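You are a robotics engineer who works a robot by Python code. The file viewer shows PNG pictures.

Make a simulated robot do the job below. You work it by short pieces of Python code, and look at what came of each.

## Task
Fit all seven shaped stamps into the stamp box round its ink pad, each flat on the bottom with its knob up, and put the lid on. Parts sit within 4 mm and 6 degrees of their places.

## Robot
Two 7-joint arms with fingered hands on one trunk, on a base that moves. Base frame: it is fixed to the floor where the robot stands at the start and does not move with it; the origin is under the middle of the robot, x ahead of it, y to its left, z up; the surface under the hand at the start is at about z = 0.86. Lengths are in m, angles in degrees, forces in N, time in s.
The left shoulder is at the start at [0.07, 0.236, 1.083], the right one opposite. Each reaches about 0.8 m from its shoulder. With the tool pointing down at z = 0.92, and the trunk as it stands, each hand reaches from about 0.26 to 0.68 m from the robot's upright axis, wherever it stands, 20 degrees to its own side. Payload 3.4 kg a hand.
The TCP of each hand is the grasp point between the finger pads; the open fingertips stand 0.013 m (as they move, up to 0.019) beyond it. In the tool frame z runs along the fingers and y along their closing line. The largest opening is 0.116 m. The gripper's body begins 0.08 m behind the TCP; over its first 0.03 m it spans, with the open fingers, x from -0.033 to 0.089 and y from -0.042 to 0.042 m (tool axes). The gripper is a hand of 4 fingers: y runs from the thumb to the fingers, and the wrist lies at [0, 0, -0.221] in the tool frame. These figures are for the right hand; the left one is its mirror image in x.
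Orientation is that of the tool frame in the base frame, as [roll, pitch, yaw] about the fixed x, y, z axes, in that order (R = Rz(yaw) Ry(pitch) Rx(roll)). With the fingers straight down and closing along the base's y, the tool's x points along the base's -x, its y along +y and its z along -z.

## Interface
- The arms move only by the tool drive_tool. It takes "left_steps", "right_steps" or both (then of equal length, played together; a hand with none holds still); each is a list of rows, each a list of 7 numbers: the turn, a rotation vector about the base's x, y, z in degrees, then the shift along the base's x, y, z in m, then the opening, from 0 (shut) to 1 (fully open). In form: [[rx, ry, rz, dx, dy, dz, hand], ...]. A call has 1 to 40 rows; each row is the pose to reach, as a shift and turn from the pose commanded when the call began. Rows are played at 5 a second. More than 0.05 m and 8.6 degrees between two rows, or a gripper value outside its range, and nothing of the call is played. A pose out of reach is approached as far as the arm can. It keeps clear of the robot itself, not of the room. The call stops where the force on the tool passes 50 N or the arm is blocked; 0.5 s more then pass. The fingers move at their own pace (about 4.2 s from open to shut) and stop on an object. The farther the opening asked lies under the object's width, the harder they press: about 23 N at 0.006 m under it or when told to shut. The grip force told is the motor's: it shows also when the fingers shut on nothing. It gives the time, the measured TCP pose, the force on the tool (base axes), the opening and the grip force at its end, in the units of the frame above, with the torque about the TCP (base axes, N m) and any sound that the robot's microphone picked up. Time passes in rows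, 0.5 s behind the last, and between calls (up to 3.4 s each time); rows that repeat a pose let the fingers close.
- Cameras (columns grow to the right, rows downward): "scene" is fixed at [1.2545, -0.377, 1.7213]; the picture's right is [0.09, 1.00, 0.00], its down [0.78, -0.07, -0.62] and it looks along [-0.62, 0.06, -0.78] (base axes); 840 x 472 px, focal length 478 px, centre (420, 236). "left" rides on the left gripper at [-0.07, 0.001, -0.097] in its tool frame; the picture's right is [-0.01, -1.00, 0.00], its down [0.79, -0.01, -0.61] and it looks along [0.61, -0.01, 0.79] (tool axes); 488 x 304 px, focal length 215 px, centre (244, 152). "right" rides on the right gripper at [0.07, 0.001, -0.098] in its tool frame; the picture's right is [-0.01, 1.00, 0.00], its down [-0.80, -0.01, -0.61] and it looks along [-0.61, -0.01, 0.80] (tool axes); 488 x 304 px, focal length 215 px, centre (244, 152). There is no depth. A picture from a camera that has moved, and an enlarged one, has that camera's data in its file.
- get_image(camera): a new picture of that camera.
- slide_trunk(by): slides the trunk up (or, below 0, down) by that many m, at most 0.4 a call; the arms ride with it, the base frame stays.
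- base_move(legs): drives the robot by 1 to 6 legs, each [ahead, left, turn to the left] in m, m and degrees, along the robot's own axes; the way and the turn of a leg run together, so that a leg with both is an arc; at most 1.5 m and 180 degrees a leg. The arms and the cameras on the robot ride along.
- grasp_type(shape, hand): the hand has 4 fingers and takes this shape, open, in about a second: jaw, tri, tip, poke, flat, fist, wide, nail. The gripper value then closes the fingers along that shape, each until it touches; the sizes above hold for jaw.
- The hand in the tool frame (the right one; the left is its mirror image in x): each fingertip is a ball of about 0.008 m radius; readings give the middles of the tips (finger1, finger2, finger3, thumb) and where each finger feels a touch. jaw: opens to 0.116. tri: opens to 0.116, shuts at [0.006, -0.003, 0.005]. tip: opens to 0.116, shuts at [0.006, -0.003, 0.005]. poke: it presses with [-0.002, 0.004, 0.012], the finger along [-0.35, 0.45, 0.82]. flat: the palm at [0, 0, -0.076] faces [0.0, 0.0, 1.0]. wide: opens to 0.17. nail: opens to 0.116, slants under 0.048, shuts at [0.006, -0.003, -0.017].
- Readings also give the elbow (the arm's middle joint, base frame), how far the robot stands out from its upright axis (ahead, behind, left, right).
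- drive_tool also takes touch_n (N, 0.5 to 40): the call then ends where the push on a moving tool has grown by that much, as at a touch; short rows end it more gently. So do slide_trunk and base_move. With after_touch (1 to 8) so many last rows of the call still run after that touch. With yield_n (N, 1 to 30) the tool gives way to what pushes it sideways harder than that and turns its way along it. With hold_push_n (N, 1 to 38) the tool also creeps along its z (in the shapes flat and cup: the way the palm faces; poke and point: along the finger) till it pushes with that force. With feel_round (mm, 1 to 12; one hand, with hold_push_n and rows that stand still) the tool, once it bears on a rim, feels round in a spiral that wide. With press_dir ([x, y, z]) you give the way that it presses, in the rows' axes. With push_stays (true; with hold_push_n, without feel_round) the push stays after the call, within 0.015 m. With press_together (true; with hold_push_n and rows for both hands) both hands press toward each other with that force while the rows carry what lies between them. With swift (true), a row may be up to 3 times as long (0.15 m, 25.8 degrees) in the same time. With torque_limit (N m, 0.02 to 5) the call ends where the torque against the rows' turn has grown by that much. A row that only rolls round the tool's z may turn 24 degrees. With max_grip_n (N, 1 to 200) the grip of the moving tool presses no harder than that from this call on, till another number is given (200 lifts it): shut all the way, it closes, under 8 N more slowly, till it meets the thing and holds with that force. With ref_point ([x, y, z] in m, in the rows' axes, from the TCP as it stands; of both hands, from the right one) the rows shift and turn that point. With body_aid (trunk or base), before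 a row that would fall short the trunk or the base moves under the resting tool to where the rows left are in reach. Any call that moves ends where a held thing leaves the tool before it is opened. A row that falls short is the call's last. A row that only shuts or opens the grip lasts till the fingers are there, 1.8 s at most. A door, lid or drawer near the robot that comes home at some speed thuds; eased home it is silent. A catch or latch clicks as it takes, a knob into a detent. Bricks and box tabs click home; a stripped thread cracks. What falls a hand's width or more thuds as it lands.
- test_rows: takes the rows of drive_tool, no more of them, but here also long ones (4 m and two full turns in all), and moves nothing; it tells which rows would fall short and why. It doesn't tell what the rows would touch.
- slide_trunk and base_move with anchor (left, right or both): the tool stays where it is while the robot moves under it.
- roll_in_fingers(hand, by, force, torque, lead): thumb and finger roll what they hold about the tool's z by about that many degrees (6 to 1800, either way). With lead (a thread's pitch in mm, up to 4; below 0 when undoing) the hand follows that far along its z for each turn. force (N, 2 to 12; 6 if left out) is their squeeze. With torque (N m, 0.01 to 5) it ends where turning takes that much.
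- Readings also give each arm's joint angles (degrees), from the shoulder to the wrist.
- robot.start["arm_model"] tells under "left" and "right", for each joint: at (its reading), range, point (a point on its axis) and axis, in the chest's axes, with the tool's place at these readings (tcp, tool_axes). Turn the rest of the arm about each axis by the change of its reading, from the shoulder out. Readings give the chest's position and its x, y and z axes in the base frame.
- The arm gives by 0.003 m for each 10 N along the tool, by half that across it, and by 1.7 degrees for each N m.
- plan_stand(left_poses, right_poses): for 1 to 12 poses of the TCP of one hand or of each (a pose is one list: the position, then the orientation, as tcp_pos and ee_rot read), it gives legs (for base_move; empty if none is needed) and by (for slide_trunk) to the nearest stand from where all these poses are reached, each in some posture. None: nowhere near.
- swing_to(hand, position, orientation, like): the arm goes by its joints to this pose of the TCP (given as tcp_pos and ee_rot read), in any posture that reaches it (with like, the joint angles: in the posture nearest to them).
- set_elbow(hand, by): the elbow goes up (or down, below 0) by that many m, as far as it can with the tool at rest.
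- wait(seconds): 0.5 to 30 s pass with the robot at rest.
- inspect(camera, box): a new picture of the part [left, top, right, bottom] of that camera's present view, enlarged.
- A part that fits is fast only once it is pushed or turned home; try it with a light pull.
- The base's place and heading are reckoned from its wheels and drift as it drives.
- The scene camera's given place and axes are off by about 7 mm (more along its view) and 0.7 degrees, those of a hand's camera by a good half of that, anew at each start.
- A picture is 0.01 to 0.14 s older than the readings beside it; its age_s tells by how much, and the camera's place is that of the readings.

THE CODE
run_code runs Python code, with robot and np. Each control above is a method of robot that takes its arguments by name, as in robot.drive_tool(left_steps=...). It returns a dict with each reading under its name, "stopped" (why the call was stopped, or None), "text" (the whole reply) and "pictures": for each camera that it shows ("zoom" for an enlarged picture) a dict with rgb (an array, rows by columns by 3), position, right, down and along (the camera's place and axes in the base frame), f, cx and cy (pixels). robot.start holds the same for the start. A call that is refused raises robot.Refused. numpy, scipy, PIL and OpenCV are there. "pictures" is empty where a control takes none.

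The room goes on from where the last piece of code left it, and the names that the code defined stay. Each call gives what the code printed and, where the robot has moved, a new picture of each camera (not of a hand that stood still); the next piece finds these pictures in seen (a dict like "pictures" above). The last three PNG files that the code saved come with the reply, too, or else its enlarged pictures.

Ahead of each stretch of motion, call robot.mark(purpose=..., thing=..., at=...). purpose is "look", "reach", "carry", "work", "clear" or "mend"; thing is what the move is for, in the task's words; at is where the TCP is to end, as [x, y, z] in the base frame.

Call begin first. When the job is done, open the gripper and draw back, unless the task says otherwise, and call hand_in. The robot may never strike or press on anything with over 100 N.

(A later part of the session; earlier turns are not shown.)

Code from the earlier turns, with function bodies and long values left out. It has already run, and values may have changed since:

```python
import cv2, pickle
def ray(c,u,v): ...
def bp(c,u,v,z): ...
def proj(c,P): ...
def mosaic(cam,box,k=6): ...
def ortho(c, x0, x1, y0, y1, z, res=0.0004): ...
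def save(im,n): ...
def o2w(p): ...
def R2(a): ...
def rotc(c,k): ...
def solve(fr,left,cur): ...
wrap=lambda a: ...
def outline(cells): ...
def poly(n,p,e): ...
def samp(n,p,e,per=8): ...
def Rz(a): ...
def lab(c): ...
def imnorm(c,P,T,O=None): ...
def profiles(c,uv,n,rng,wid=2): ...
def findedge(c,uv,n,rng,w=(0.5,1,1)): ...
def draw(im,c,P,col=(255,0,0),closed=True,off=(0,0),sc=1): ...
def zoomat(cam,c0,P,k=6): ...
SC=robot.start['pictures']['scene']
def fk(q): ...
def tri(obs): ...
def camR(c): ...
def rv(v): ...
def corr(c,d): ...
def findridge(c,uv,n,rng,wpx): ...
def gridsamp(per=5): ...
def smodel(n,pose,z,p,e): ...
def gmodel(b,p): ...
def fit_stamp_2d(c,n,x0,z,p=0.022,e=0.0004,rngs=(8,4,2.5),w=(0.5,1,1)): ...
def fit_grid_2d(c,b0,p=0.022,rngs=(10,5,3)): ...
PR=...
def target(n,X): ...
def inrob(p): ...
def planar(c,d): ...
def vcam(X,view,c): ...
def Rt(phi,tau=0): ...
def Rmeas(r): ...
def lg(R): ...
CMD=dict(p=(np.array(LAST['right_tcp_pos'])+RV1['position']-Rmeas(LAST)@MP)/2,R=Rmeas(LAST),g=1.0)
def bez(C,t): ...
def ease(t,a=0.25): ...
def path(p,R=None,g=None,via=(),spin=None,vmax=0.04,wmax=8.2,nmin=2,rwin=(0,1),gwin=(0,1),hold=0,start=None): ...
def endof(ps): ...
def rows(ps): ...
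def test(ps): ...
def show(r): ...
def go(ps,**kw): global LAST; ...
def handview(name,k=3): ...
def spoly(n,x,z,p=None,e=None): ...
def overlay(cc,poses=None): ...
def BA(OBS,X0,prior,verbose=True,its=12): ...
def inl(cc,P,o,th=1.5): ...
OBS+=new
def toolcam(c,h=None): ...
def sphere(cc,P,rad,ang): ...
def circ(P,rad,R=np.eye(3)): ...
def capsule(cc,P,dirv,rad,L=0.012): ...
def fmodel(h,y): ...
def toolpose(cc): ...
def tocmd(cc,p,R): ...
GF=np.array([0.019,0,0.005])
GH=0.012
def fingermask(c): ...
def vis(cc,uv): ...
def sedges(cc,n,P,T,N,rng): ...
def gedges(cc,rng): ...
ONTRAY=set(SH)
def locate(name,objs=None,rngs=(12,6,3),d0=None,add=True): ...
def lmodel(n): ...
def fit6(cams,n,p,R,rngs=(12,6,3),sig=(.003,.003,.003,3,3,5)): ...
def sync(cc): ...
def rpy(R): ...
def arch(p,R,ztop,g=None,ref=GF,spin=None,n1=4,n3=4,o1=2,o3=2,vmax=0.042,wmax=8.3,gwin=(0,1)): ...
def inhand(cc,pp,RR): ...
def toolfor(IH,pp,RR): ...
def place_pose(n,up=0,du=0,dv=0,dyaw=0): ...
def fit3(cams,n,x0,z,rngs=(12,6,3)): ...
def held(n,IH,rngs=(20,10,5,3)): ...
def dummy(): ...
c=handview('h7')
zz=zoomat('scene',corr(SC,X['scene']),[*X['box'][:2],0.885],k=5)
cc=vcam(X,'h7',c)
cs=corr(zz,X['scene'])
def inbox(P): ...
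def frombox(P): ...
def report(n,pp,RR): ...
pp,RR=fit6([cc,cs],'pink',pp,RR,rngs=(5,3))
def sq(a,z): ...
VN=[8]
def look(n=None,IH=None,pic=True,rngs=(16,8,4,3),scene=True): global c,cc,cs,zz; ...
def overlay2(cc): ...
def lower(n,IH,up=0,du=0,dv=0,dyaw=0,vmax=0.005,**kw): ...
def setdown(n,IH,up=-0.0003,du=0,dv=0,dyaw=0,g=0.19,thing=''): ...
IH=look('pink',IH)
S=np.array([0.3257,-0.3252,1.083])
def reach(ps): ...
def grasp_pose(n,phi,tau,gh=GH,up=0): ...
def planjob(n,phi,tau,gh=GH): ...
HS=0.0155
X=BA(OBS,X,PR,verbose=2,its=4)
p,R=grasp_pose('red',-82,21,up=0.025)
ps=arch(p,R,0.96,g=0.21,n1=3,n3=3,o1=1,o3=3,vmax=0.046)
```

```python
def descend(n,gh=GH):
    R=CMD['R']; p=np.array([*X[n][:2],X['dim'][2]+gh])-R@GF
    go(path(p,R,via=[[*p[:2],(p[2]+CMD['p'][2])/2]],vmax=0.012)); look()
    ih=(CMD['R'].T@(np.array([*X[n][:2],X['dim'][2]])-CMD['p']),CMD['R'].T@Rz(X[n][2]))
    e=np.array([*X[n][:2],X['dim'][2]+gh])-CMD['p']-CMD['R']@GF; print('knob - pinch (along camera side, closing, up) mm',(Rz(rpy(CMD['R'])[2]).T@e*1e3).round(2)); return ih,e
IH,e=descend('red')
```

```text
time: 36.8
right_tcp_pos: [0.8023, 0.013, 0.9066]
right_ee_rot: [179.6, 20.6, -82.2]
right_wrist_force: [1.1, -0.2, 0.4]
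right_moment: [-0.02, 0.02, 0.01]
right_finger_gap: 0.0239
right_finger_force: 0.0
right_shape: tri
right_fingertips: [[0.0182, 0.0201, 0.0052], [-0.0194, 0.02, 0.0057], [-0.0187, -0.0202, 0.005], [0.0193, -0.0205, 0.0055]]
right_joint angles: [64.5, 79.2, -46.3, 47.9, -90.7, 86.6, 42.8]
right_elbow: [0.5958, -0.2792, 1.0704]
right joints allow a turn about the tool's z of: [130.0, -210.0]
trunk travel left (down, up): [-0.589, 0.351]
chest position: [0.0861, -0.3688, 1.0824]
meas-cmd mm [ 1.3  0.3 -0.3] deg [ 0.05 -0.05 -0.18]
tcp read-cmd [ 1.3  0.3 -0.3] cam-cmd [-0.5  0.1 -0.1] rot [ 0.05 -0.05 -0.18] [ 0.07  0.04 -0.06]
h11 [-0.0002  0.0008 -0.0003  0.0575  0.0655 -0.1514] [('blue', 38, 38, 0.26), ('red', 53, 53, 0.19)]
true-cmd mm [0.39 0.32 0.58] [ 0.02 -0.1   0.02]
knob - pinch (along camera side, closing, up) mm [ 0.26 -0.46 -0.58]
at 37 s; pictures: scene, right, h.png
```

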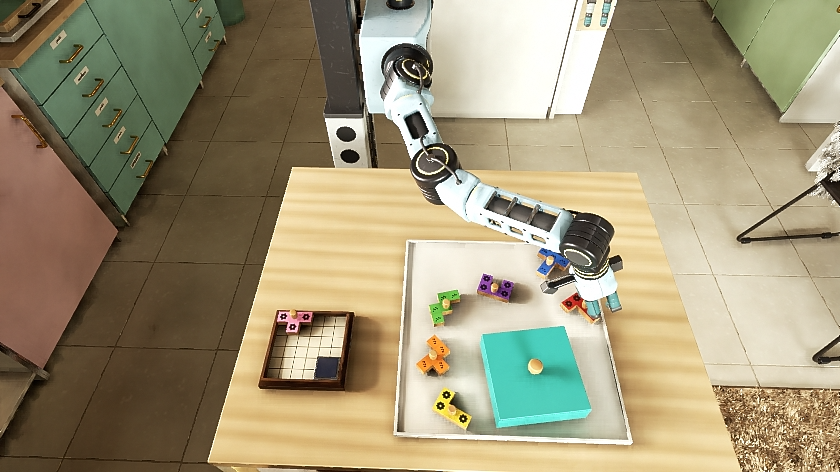

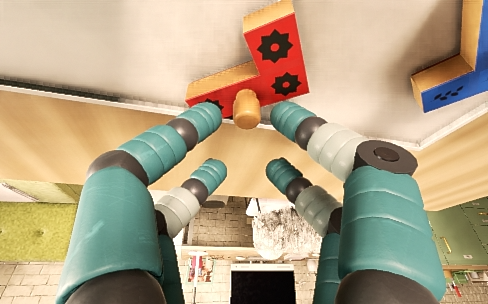

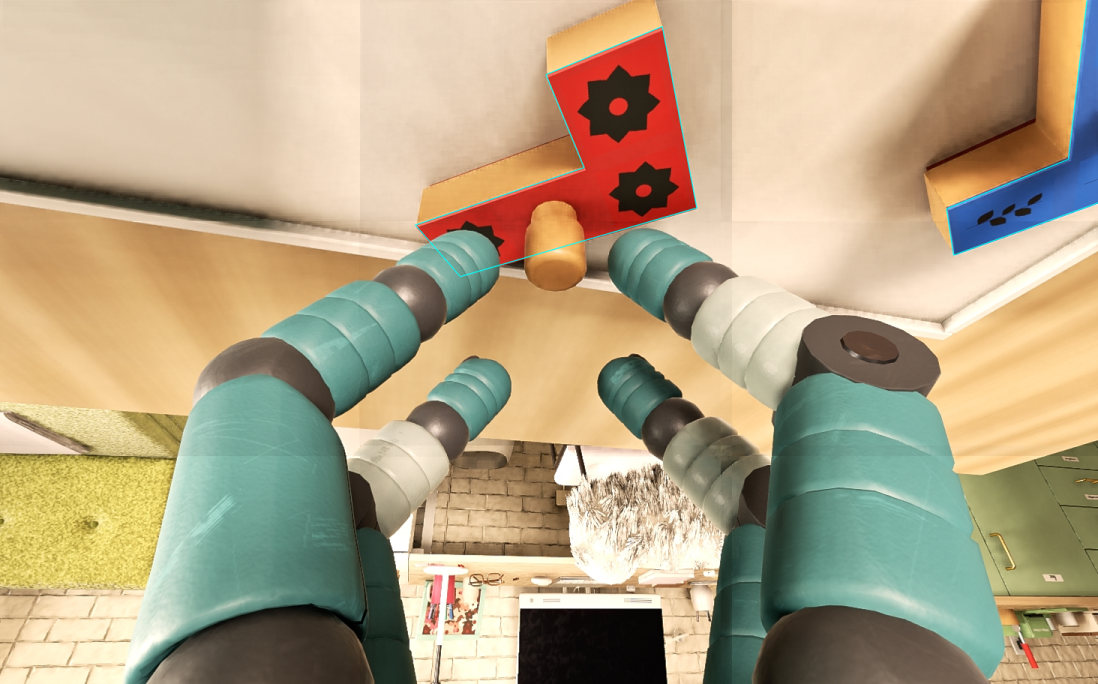

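```python
r=go([(CMD['p'],CMD['R'],0.0)],max_grip_n=3); ONTRAY.discard('red')
I1=held('red',IH)
robot.mark(purpose='carry',thing='red L stamp',at=toolfor(IH,*place_pose('red'))[0].round(3).tolist())
r=go(path(CMD['p']+[0,0,0.015],vmax=0.008))
I2=held('red',IH); dummy()
```

```text
time: 38.3
right_tcp_pos: [0.8022, 0.013, 0.9064]
right_ee_rot: [179.6, 20.6, -82.2]
right_wrist_force: [0.3, 0.4, -0.7]
right_mean force: [0.07, -0.05, 0.19]
right_moment: [-0.02, 0.0, 0.01]
right_finger_gap: 0.007
right_finger_force: 3.2
right_shape: tri
right_fingertips: [[0.0187, 0.0143, 0.0052], [-0.0192, 0.0071, 0.0041], [-0.0193, -0.007, 0.0035], [0.019, -0.013, 0.0034]]
right_touch: [[0.0194, 0.0062, 0.005], -, -, [0.0176, -0.0057, 0.0049]]
right_joint angles: [64.5, 79.2, -46.3, 47.9, -90.6, 86.5, 42.8]
right_elbow: [0.5958, -0.2792, 1.0704]
right joints allow a turn about the tool's z of: [130.0, -210.0]
trunk travel left (down, up): [-0.589, 0.351]
chest position: [0.0861, -0.3688, 1.0824]
meas-cmd mm [ 0.8 -0.  -1.1] deg [ 0.03  0.05 -0.2 ]
 fit red [(49, 0.12)] sd [0.1  0.09 0.28 0.31 0.31 0.11]
  t 38.3 knob in tool [19.29  0.54  4.53] turn(tool axes) [-0.67 -0.6  -1.14]
time: 39.2
right_tcp_pos: [0.8018, 0.0133, 0.921]
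right_ee_rot: [179.6, 20.6, -82.2]
right_wrist_force: [0.6, 0.6, 0.4]
right_moment: [-0.02, 0.02, -0.01]
right_finger_gap: 0.006
right_finger_force: 3.2
right_shape: tri
right_fingertips: [[0.0187, 0.0143, 0.0052], [-0.0192, 0.0071, 0.0041], [-0.0193, -0.007, 0.0035], [0.0193, -0.0114, 0.004]]
right_touch: [[0.0198, 0.0064, 0.0047], -, -, [0.0178, -0.0063, 0.0048]]
right_joint angles: [67.7, 78.3, -45.7, 46.8, -93.3, 89.2, 42.7]
right_elbow: [0.5973, -0.2737, 1.0765]
right joints allow a turn about the tool's z of: [130.0, -210.0]
trunk travel left (down, up): [-0.589, 0.351]
chest position: [0.0861, -0.3688, 1.0824]
meas-cmd mm [ 0.4  0.3 -1.5] deg [ 0.03  0.05 -0.2 ]
 fit red [(49, 0.11)] sd [0.1  0.1  0.3  0.34 0.32 0.11]
  t 39.2 knob in tool [19.2   0.6   5.09] turn(tool axes) [-0.08 -1.71 -1.53]
at 39 s; pictures: scene, right, z.png
```

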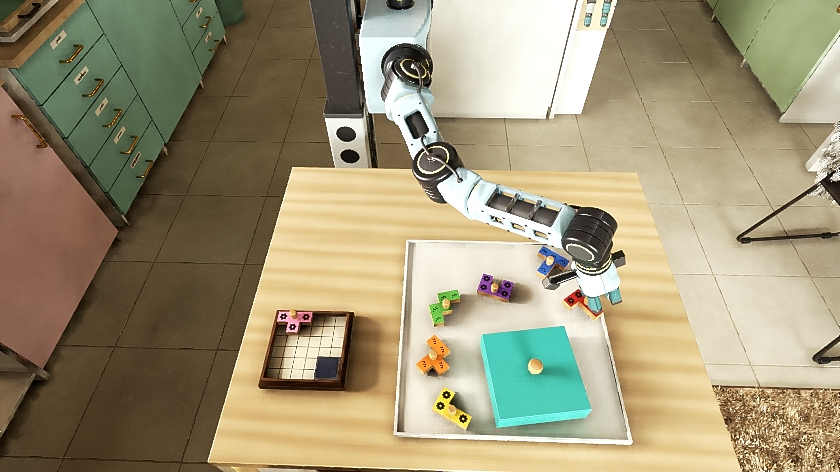

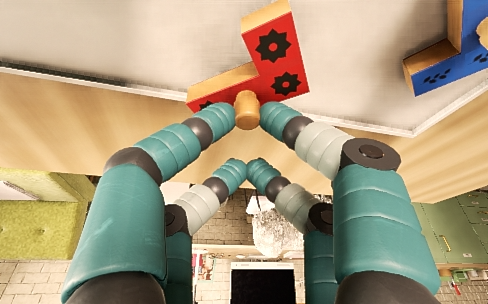

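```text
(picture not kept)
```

```python
IH=I2
p,R=toolfor(IH,*place_pose('red',0.02,-0.001,-0.001))
ps=arch(p,R,0.958,n1=3,n3=4,o1=2,o3=2,vmax=0.044); print(reach(ps)); test(ps)
r=go(ps); IH=look('red',IH)
```

```text
turn -127 rows 23
[0.557 0.557 0.55  0.539 0.527 0.515 0.503 0.494 0.488 0.485 0.485 0.489 0.495 0.505 0.517 0.531 0.543 0.554 0.562 0.566 0.567 0.565 0.565]
23 rows: every row is in reach
right fingertips at the last pose, as now bent (base frame): [[0.901, -0.551, 0.925], [0.928, -0.575, 0.938], [0.921, -0.587, 0.938], [0.888, -0.574, 0.926]]
time: 44.4
right_tcp_pos: [0.9085, -0.5728, 0.9367]
right_ee_rot: [179.3, 18.9, 150.5]
right_wrist_force: [-0.2, -0.1, 0.2]
right_moment: [-0.03, 0.0, 0.0]
right_finger_gap: 0.006
right_finger_force: 2.9
right_shape: tri
right_fingertips: [[0.0187, 0.0143, 0.0052], [-0.0192, 0.0071, 0.0041], [-0.0193, -0.007, 0.0035], [0.0193, -0.0114, 0.004]]
right_touch: [[0.0192, 0.0066, 0.0052], -, -, [0.0181, -0.0055, 0.0051]]
right_joint angles: [73.5, 128.8, -85.3, 39.3, -84.6, 75.2, 115.8]
right_elbow: [0.5415, -0.4908, 1.1241]
right joints allow a turn about the tool's z of: [50.0, -280.0]
trunk travel left (down, up): [-0.589, 0.351]
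chest position: [0.0873, -0.3702, 1.0809]
meas-cmd mm [ 0.6 -0.7  0.3] deg [-0.12 -0.01 -0.12]
tcp read-cmd [ 0.6 -0.7  0.3] cam-cmd [-0.8 -0.9 -0.6] rot [-0.12 -0.01 -0.12] [-0.07 -0.09 -0.04]
h12 [ 0.0003 -0.0006  0.0003  0.0044  0.0132 -0.0074] [('box', 29, 29, 0.03)]
 fit red [(49, 0.19)] sd [0.22 0.06 0.28 0.32 0.35 0.19]
red off its place (u,v,z mm) [-0.83 -1.49 19.09] turn (u,v,z deg) [-0.03 -0.3   0.18]
 fit red [(49, 0.26), (28, 0.19)] sd [0.08 0.05 0.1  0.22 0.29 0.12]
red off its place (u,v,z mm) [-1.15 -1.52 19.51] turn (u,v,z deg) [-0.23  0.02  0.02]
  knob in tool [19.27  0.57  4.7 ] turned in hand [ 0.13  0.01 -0.13]
true-cmd mm [-0.03 -0.52 -0.81] [-0.09 -0.05 -0.06]
at 44 s; pictures: scene, right, s.png, h.png
```

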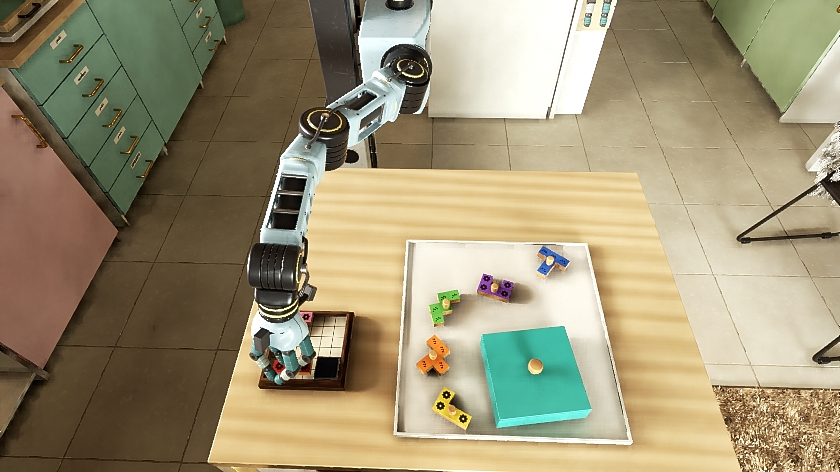

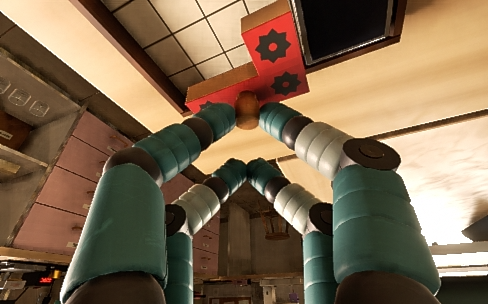

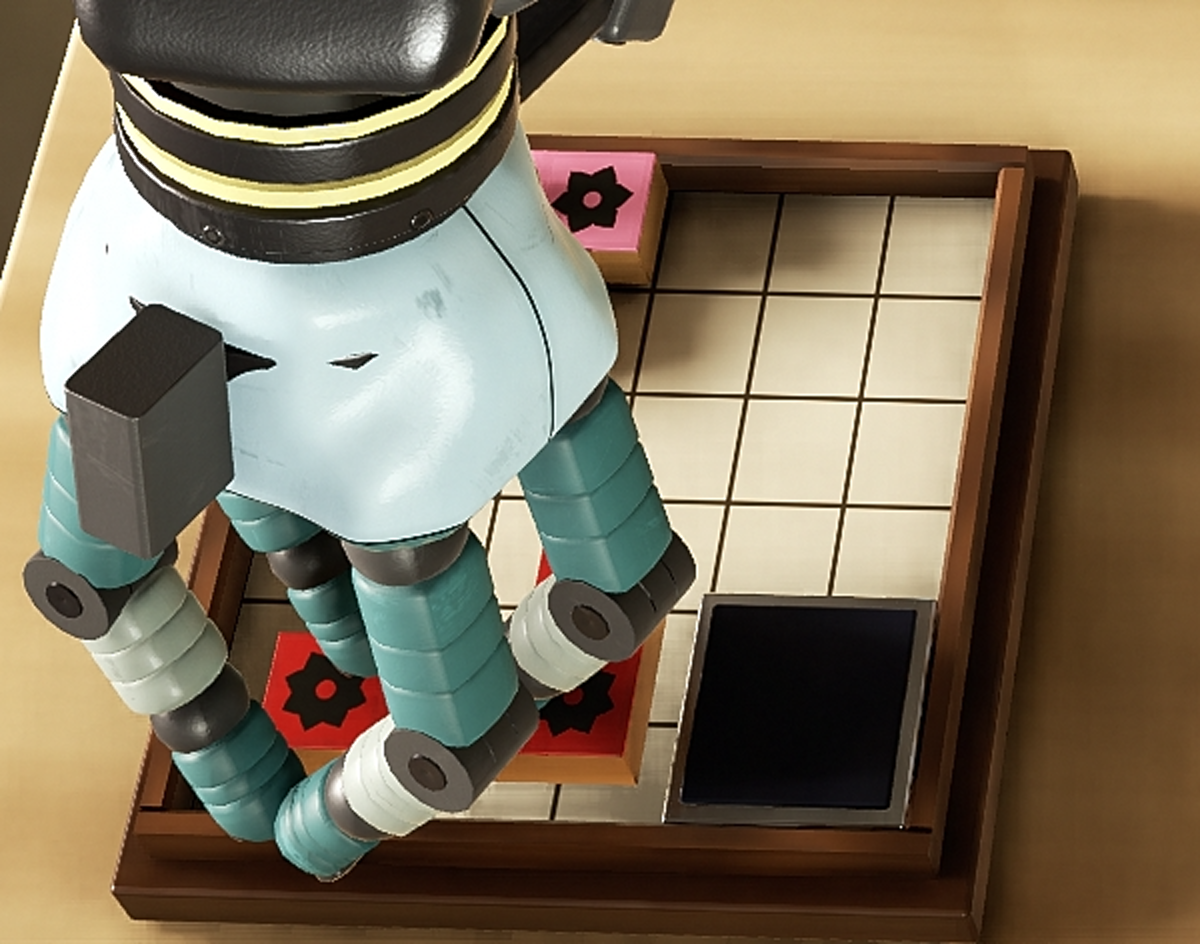

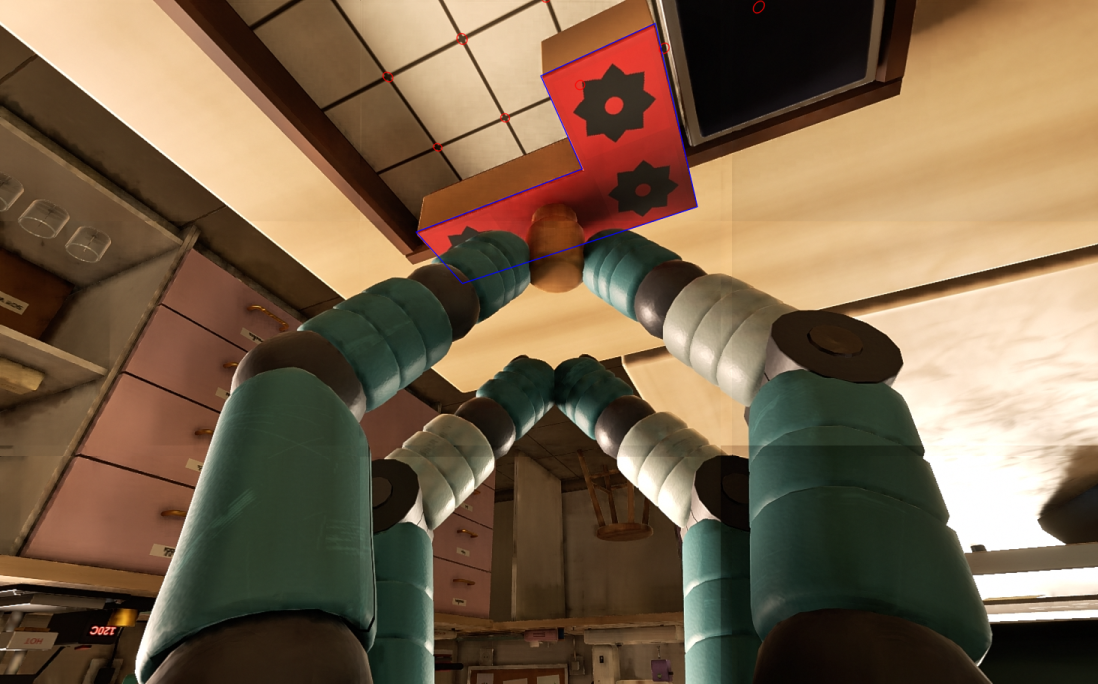

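```python
r=lower('red',IH,up=0.0015,touch_n=3); IH=look('red',IH)
```

```text
time: 45.8
right_tcp_pos: [0.9095, -0.5724, 0.9174]
right_ee_rot: [179.3, 18.9, 150.5]
right_wrist_force: [0.1, 0.0, -0.1]
right_moment: [0.01, 0.0, -0.03]
right_finger_gap: 0.006
right_finger_force: 3.2
right_shape: tri
right_fingertips: [[0.0187, 0.0143, 0.0052], [-0.0192, 0.0071, 0.0041], [-0.0193, -0.007, 0.0035], [0.0193, -0.0114, 0.004]]
right_touch: [[0.0197, 0.0066, 0.0047], -, -, [0.0181, -0.0064, 0.0048]]
right_joint angles: [75.8, 128.5, -88.1, 39.9, -84.9, 73.4, 116.4]
right_elbow: [0.541, -0.4915, 1.1215]
right joints allow a turn about the tool's z of: [50.0, -280.0]
trunk travel left (down, up): [-0.589, 0.351]
chest position: [0.0873, -0.3703, 1.0809]
meas-cmd mm [ 0.3 -1.  -0.1] deg [-0.26  0.08 -0.03]
tcp read-cmd [ 0.3 -1.  -0.1] cam-cmd [-1.1 -0.5  0.9] rot [-0.26  0.08 -0.03] [-0.22 -0.07 -0.03]
h13 [ 0.0011  0.0002  0.0001 -0.0082  0.0347 -0.0238] [('box', 28, 28, 0.11)]
 fit red [(49, 0.2)] sd [0.21 0.06 0.27 0.31 0.35 0.18]
red off its place (u,v,z mm) [0.59 0.04 1.82] turn (u,v,z deg) [ 0.05 -0.37  0.16]
 fit red [(49, 0.26), (27, 0.18)] sd [0.08 0.05 0.1  0.22 0.29 0.12]
red off its place (u,v,z mm) [0.35 0.03 2.13] turn (u,v,z deg) [-0.06 -0.12  0.05]
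  knob in tool [19.26  0.51  4.58] turned in hand [-0.2  -0.02  0.02]
true-cmd mm [0.38 0.09 0.55] [-0.24  0.    0.01]
at 46 s; pictures: scene, right, s.png, h.png
```

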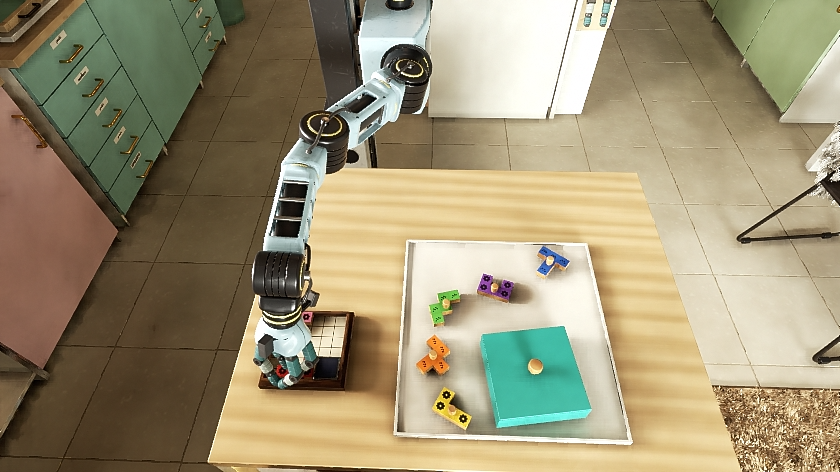

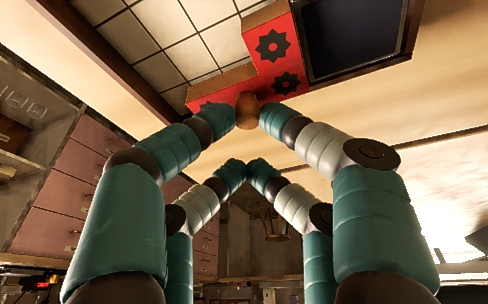

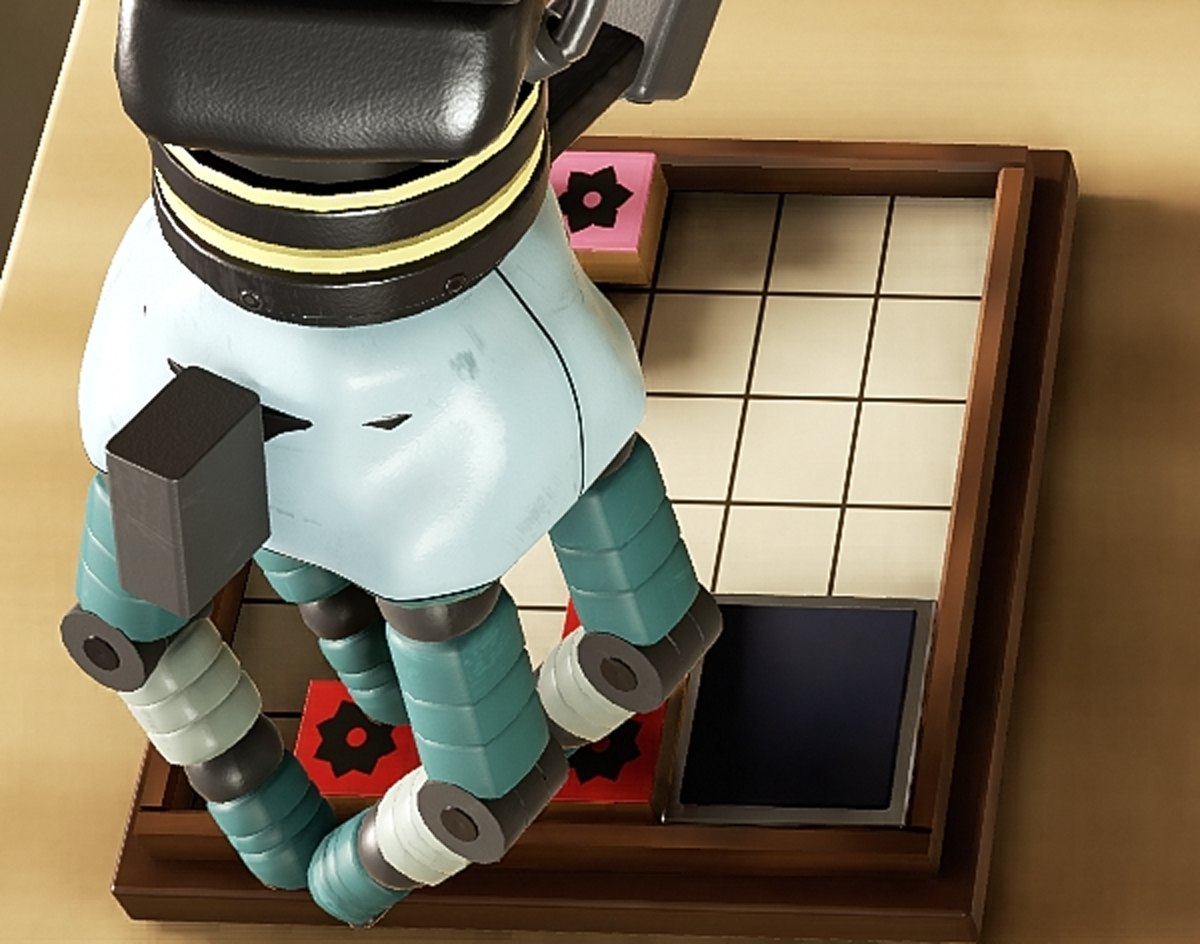

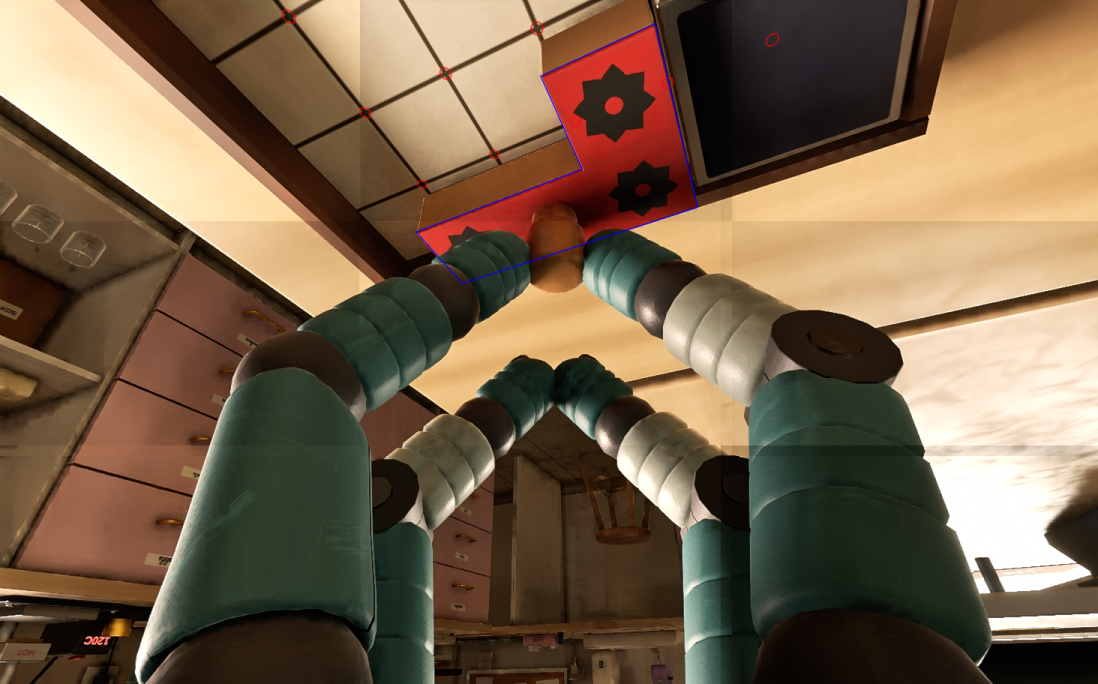

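```python
PLACED={}
def release(n,IH,du=0,dv=0,dyaw=0,g=0.19,thing=''):
    p,R=toolfor(IH,*place_pose(n,0,du,dv,dyaw))
    go([(p,R,0.0),(p,R,0.0),(p,R,g)])
    ih=look(n,IH); pp,RR=CMD['p']+CMD['R']@ih[0],CMD['R']@ih[1]; PLACED[n]=(pp,RR)
    return np.abs(pp-place_pose(n)[0]).max()<0.001 and np.abs(lg(RR@place_pose(n)[1].T)).max()<1.2
def approach(n,thing,phi,tau,gh=GH,ztop=0.95):
    p,R=grasp_pose(n,phi,tau,gh,up=0.024)
    ps=arch(p,R,ztop,g=0.21,n1=3,n3=3,o1=1,o3=3,vmax=0.046,gwin=(0.2,0.4)); print(reach(ps)); t=robot.test_rows(right_steps=rows(ps))['text']
    assert t.startswith('every row'),t
    robot.mark(purpose='reach',thing=thing,at=grasp_pose(n,phi,tau,gh)[0].round(3).tolist())
    go(ps); look()
ok=release('red',IH,0.0003,0.0003); print(ok)
if ok: approach('blue','blue T stamp',-139,-7,0.0135)
```

```text
time: 47.1
right_tcp_pos: [0.909, -0.5707, 0.9165]
right_ee_rot: [179.3, 18.9, 150.5]
right_wrist_force: [0.2, 0.1, -0.4]
right_mean force: [0.35, -0.3, 0.41]
right_moment: [0.01, 0.0, -0.01]
right_finger_gap: 0.0218
right_finger_force: 0.1
right_shape: tri
right_fingertips: [[0.0188, 0.0197, 0.0052], [-0.0196, 0.0177, 0.005], [-0.0191, -0.0176, 0.005], [0.0192, -0.0192, 0.005]]
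right_joint angles: [76.1, 128.5, -88.5, 40.1, -84.9, 73.1, 116.6]
right_elbow: [0.5431, -0.4931, 1.1161]
right joints allow a turn about the tool's z of: [50.0, -280.0]
trunk travel left (down, up): [-0.589, 0.351]
chest position: [0.0872, -0.3703, 1.0809]
meas-cmd mm [-0.6  0.4  0.6] deg [-0.09 -0.03  0.01]
tcp read-cmd [-0.6  0.4  0.6] cam-cmd [-1.3  0.7 -0.9] rot [-0.09 -0.03  0.01] [-0.   -0.06  0.02]
h14 [-0.0001 -0.0001  0.0011 -0.0032  0.0255 -0.0273] [('box', 29, 29, 0.12)]
 fit red [(50, 0.23)] sd [0.22 0.06 0.28 0.33 0.34 0.19]
red off its place (u,v,z mm) [ 0.69  0.7  -0.47] turn (u,v,z deg) [ 0.28 -1.05  0.17]
 fit red [(51, 0.32), (33, 0.15)] sd [0.08 0.05 0.1  0.23 0.28 0.13]
red off its place (u,v,z mm) [0.33 0.68 0.  ] turn (u,v,z deg) [ 0.12 -0.75  0.02]
  knob in tool [19.01  0.92  3.7 ] turned in hand [-0.4  -0.57  0.16]
true-cmd mm [-0.24  0.03 -0.9 ] [-0.06 -0.04  0.05]
True
turn 70 rows 20
[0.564 0.567 0.567 0.564 0.557 0.545 0.53  0.512 0.497 0.484 0.475 0.469 0.467 0.469 0.475 0.485 0.495 0.504 0.51  0.511]
time: 51.7
right_tcp_pos: [0.7107, -0.0331, 0.9239]
right_ee_rot: [180.0, -7.2, -139.2]
right_wrist_force: [0.3, 0.2, 0.5]
right_moment: [-0.01, -0.01, -0.04]
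right_finger_gap: 0.0239
right_finger_force: 0.2
right_shape: tri
right_fingertips: [[0.0188, 0.0197, 0.0052], [-0.0185, 0.0203, 0.0055], [-0.0185, -0.0202, 0.0052], [0.0192, -0.0198, 0.005]]
right_joint angles: [60.3, 79.9, -41.3, 68.5, -98.5, 112.1, 119.5]
right_elbow: [0.5977, -0.2814, 1.067]
right joints allow a turn about the tool's z of: [50.0, -290.0]
trunk travel left (down, up): [-0.589, 0.351]
chest position: [0.0859, -0.3683, 1.0828]
meas-cmd mm [1.2 2.3 0.2] deg [-0.13  0.15 -0.2 ]
tcp read-cmd [1.2 2.3 0.2] cam-cmd [-0.7  1.1  0.1] rot [-0.13  0.15 -0.2 ] [-0.04  0.25 -0.22]
h15 [-0.0001 -0.0008 -0.0009  0.0511  0.0601  0.0179] [('blue', 62, 62, 0.03), ('purple', 46, 46, 0.47)]
true-cmd mm [-0.73  0.86  0.54] [-0.07  0.28 -0.19]
at 52 s; pictures: scene, right, s.png, h.png
```

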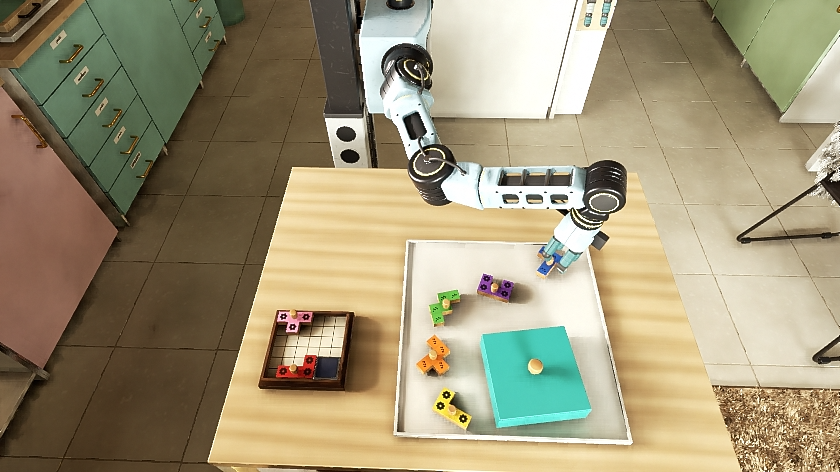

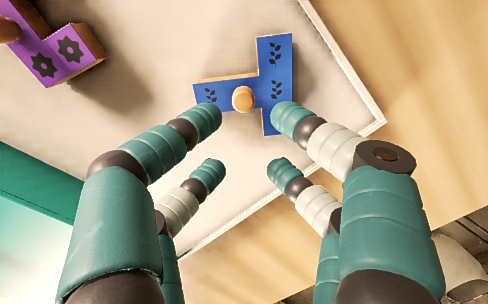

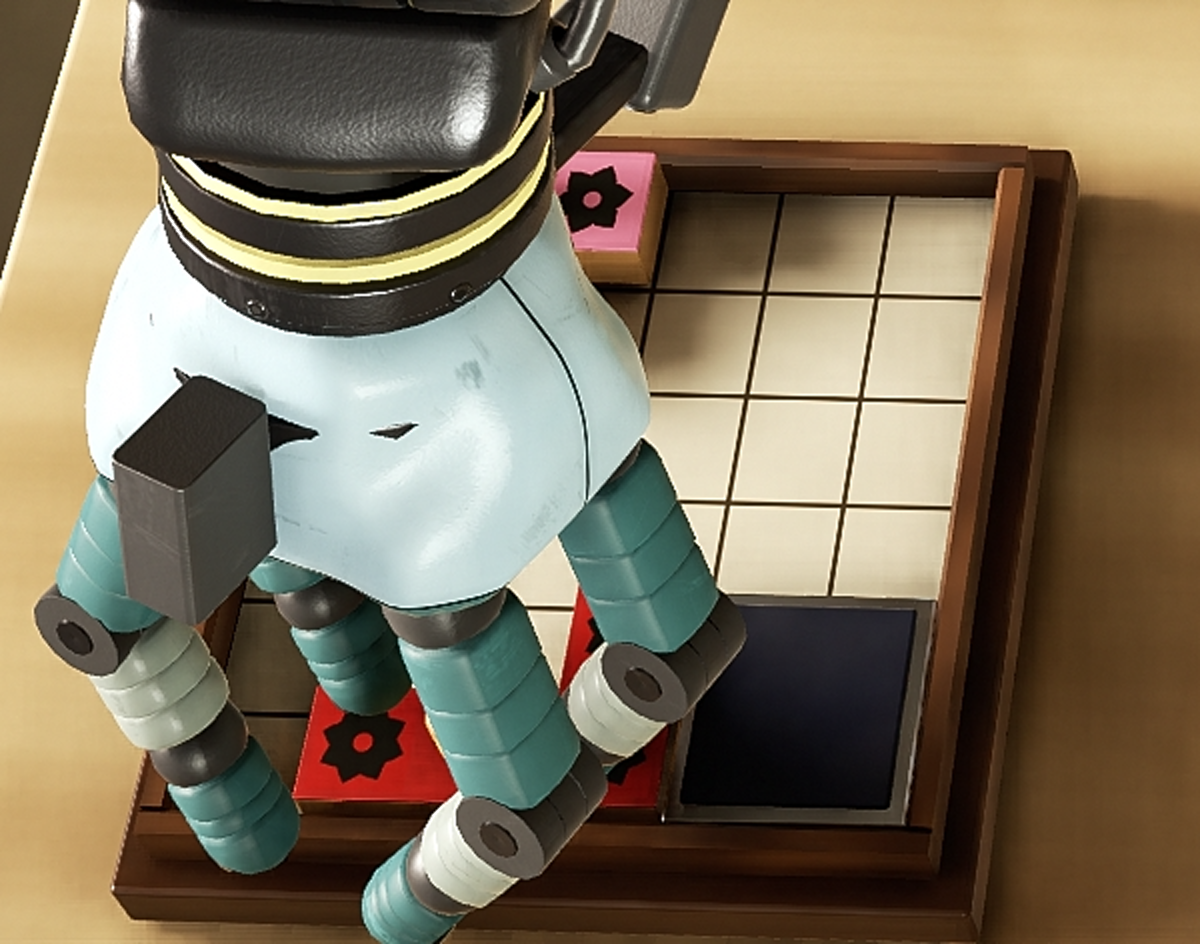

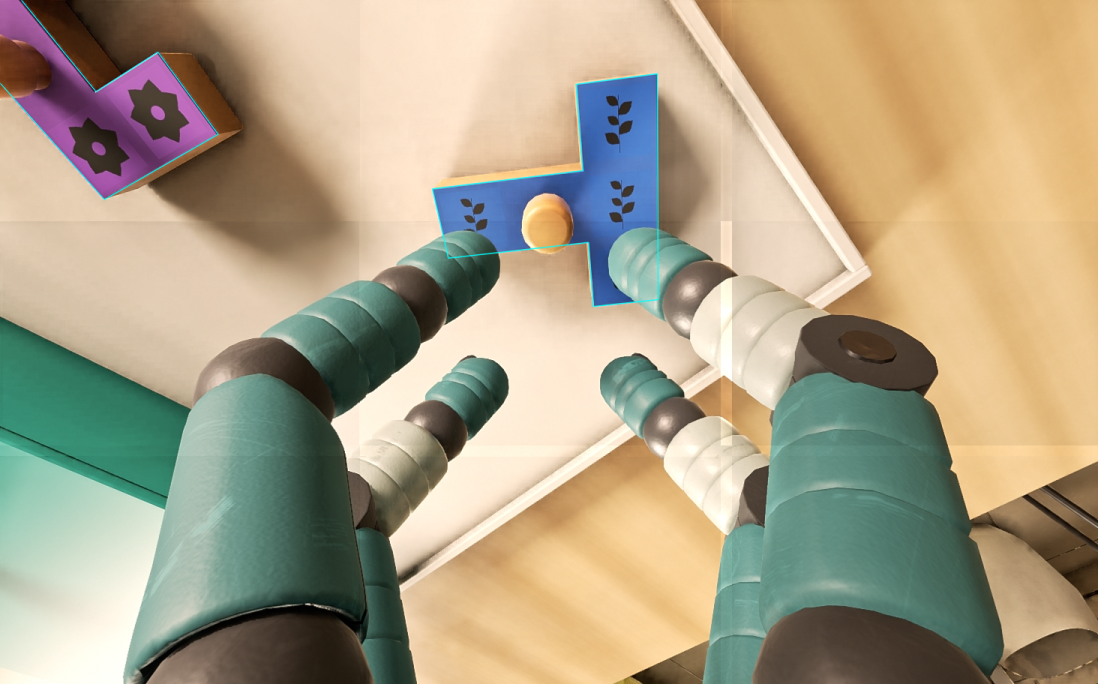

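```python
def survey(pic=False):
    z=zoomat('scene',corr(SC,X['scene']),[*X['box'][:2],0.885],k=5.5); cs=corr(z,X['scene']); lab(cs)
    x,o,m,k=fit_grid_2d(cs,X['box'],X['dim'][0],rngs=(3,2)) if len(PLACED)<6 else (X['box'],0,0,0); print('box shift',((x[:2]-X['box'][:2])*1e3).round(2),round(x[2]-X['box'][2],2),k)
    for n in PLACED:
        x=fit3([cs],n,[*PLACED[n][0][:2],rpy(PLACED[n][1])[2]],X['box'][3]+HS,rngs=(3,2)); PLACED[n]=(np.array([*x[:2],X['box'][3]+HS]),Rz(x[2])); report(n,*PLACED[n])
    if pic: save(cv2.resize(z['rgb'][:,100:740],None,fx=2,fy=2,interpolation=cv2.INTER_CUBIC),'v.png')
survey()
def pick(n,gh=GH):
    IH,e=descend(n,gh); assert np.abs(e).max()<0.003
    p=CMD['p']+e*[1,1,0] if np.linalg.norm(e[:2])>0.0009 else None
    go([(CMD['p'],CMD['R'],0.0)] if p is None else [(p,CMD['R'],0.18),(p,CMD['R'],0.0)],max_grip_n=3); ONTRAY.discard(n)
    I=held(n,IH); assert np.abs(I[0]-IH[0]).max()<0.003 and np.abs(lg(I[1]@IH[1].T)).max()<4
    return I
def carry(n,thing,IH,up=0.02,du=0,dv=0,ztop=0.958):
    p,R=toolfor(IH,*place_pose(n,up,du,dv))
    ps=arch(p,R,ztop,n1=4,n3=4,o1=2,o3=2,vmax=0.044); print(reach(ps)); t=robot.test_rows(right_steps=rows(ps))['text']; assert t.startswith('every row'),t
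    robot.mark(purpose='carry',thing=thing,at=toolfor(IH,*place_pose(n))[0].round(3).tolist())
    r=go(ps); assert not r['stopped']; return look(n,IH)
IH=pick('blue',0.0135)
IH=carry('blue','blue T stamp',IH,up=0.021)
```

```text
box shift [-0.06  0.03] 0.06 112
 fit red [(69, 0.22)] sd [0.04 0.06 0.   0.   0.   0.11]
red off its place (u,v,z mm) [0.19 0.65 0.  ] turn (u,v,z deg) [0.   0.   0.16]
time: 52.7
right_tcp_pos: [0.7104, -0.0342, 0.899]
right_ee_rot: [180.0, -7.2, -139.2]
right_wrist_force: [-0.7, 0.3, -0.2]
right_moment: [0.0, 0.01, 0.02]
right_finger_gap: 0.0239
right_finger_force: 0.1
right_shape: tri
right_fingertips: [[0.0188, 0.0197, 0.0052], [-0.0185, 0.0203, 0.0055], [-0.0185, -0.0202, 0.0052], [0.0192, -0.0198, 0.005]]
right_joint angles: [56.2, 81.4, -42.5, 69.5, -96.0, 107.4, 119.6]
right_elbow: [0.5986, -0.2918, 1.0691]
right joints allow a turn about the tool's z of: [50.0, -290.0]
trunk travel left (down, up): [-0.589, 0.351]
chest position: [0.0859, -0.3683, 1.0828]
meas-cmd mm [ 0.8  1.2 -0.6] deg [-0.06 -0.13 -0.01]
tcp read-cmd [ 0.8  1.2 -0.6] cam-cmd [0.3 0.2 1.2] rot [-0.06 -0.13 -0.01] [ 0.18 -0.11 -0.02]
h16 [-0.0006 -0.0003 -0.0007  0.0548  0.0007 -0.053 ] [('blue', 61, 61, 0.05), ('purple', 30, 33, 0.35)]
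true-cmd mm [ 0.37 -0.18  0.66] [ 0.   -0.09  0.03]
knob - pinch (along camera side, closing, up) mm [ 0.17 -0.39 -0.64]
time: 53.9
right_tcp_pos: [0.7105, -0.0344, 0.8989]
right_ee_rot: [179.9, -7.2, -139.2]
right_wrist_force: [0.3, 0.0, 0.5]
right_mean force: [-0.15, 0.27, -0.01]
right_moment: [0.02, -0.05, 0.02]
right_finger_gap: 0.0043
right_finger_force: 3.1
right_shape: tri
right_fingertips: [[0.019, 0.0126, 0.0051], [-0.0198, 0.0071, 0.0048], [-0.0191, -0.0072, 0.0049], [0.0189, -0.0124, 0.005]]
right_touch: [[0.0189, 0.0068, 0.0061], -, -, [0.0188, -0.0076, 0.0043]]
right_joint angles: [56.2, 81.4, -42.5, 69.5, -96.0, 107.4, 119.6]
right_elbow: [0.5985, -0.2895, 1.0671]
right joints allow a turn about the tool's z of: [50.0, -290.0]
trunk travel left (down, up): [-0.589, 0.351]
chest position: [0.0859, -0.3684, 1.0827]
meas-cmd mm [ 0.5  1.2 -1.3] deg [ 0.01  0.03 -0.05]
 fit blue [(54, 0.03)] sd [0.07 0.07 0.18 0.49 0.41 0.15]
  t 53.9 knob in tool [19.04  0.27  6.45] turn(tool axes) [ 0.57 -0.38  0.14]
turn 127 rows 23
[0.511 0.513 0.515 0.513 0.506 0.497 0.486 0.475 0.467 0.462 0.46  0.462 0.468 0.478 0.492 0.509 0.526 0.54  0.552 0.559 0.56  0.559 0.558]
time: 59.3
right_tcp_pos: [0.8522, -0.5779, 0.9293]
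right_ee_rot: [179.5, -7.2, -11.9]
right_wrist_force: [0.1, -0.5, 0.0]
right_moment: [0.05, 0.03, 0.02]
right_finger_gap: 0.004
right_finger_force: 3.3
right_shape: tri
right_fingertips: [[0.0192, 0.0131, 0.0057], [-0.0193, 0.0068, 0.0034], [-0.0191, -0.0069, 0.0046], [0.0182, -0.0123, 0.0046]]
right_touch: [[0.0196, 0.0062, 0.0061], -, -, [0.0184, -0.0056, 0.0047]]
right_joint angles: [79.3, 133.7, -81.6, 42.4, -86.7, 88.6, -84.2]
right_elbow: [0.5252, -0.5095, 1.1166]
right joints allow a turn about the tool's z of: [250.0, -80.0]
trunk travel left (down, up): [-0.589, 0.351]
chest position: [0.0863, -0.3704, 1.0834]
meas-cmd mm [ 0.7 -0.4 -0.9] deg [0.23 0.32 0.11]
tcp read-cmd [ 0.7 -0.4 -0.9] cam-cmd [-0.5  0.4 -2. ] rot [0.23 0.32 0.11] [0.16 0.34 0.02]
h17 [ 0.0007  0.0001 -0.0002 -0.0182 -0.03   -0.0113] [('green', 20, 20, 0.02), ('box', 26, 26, 0.11)]
 fit blue [(54, 0.06)] sd [0.06 0.06 0.2  0.55 0.34 0.11]
blue off its place (u,v,z mm) [-0.05 -0.45 19.87] turn (u,v,z deg) [ 1.95  0.25 -0.  ]
 fit blue [(54, 0.04), (68, 0.13)] sd [0.05 0.05 0.16 0.33 0.24 0.09]
blue off its place (u,v,z mm) [-0.07 -0.45 19.72] turn (u,v,z deg) [ 1.96  0.45 -0.02]
  knob in tool [19.12  0.52  6.43] turned in hand [ 1.73 -0.26  0.3 ]
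true-cmd mm [-0.07 -0.64 -1.18] [0.23 0.34 0.06]
at 59 s; pictures: scene, right, s.png, h.png
```

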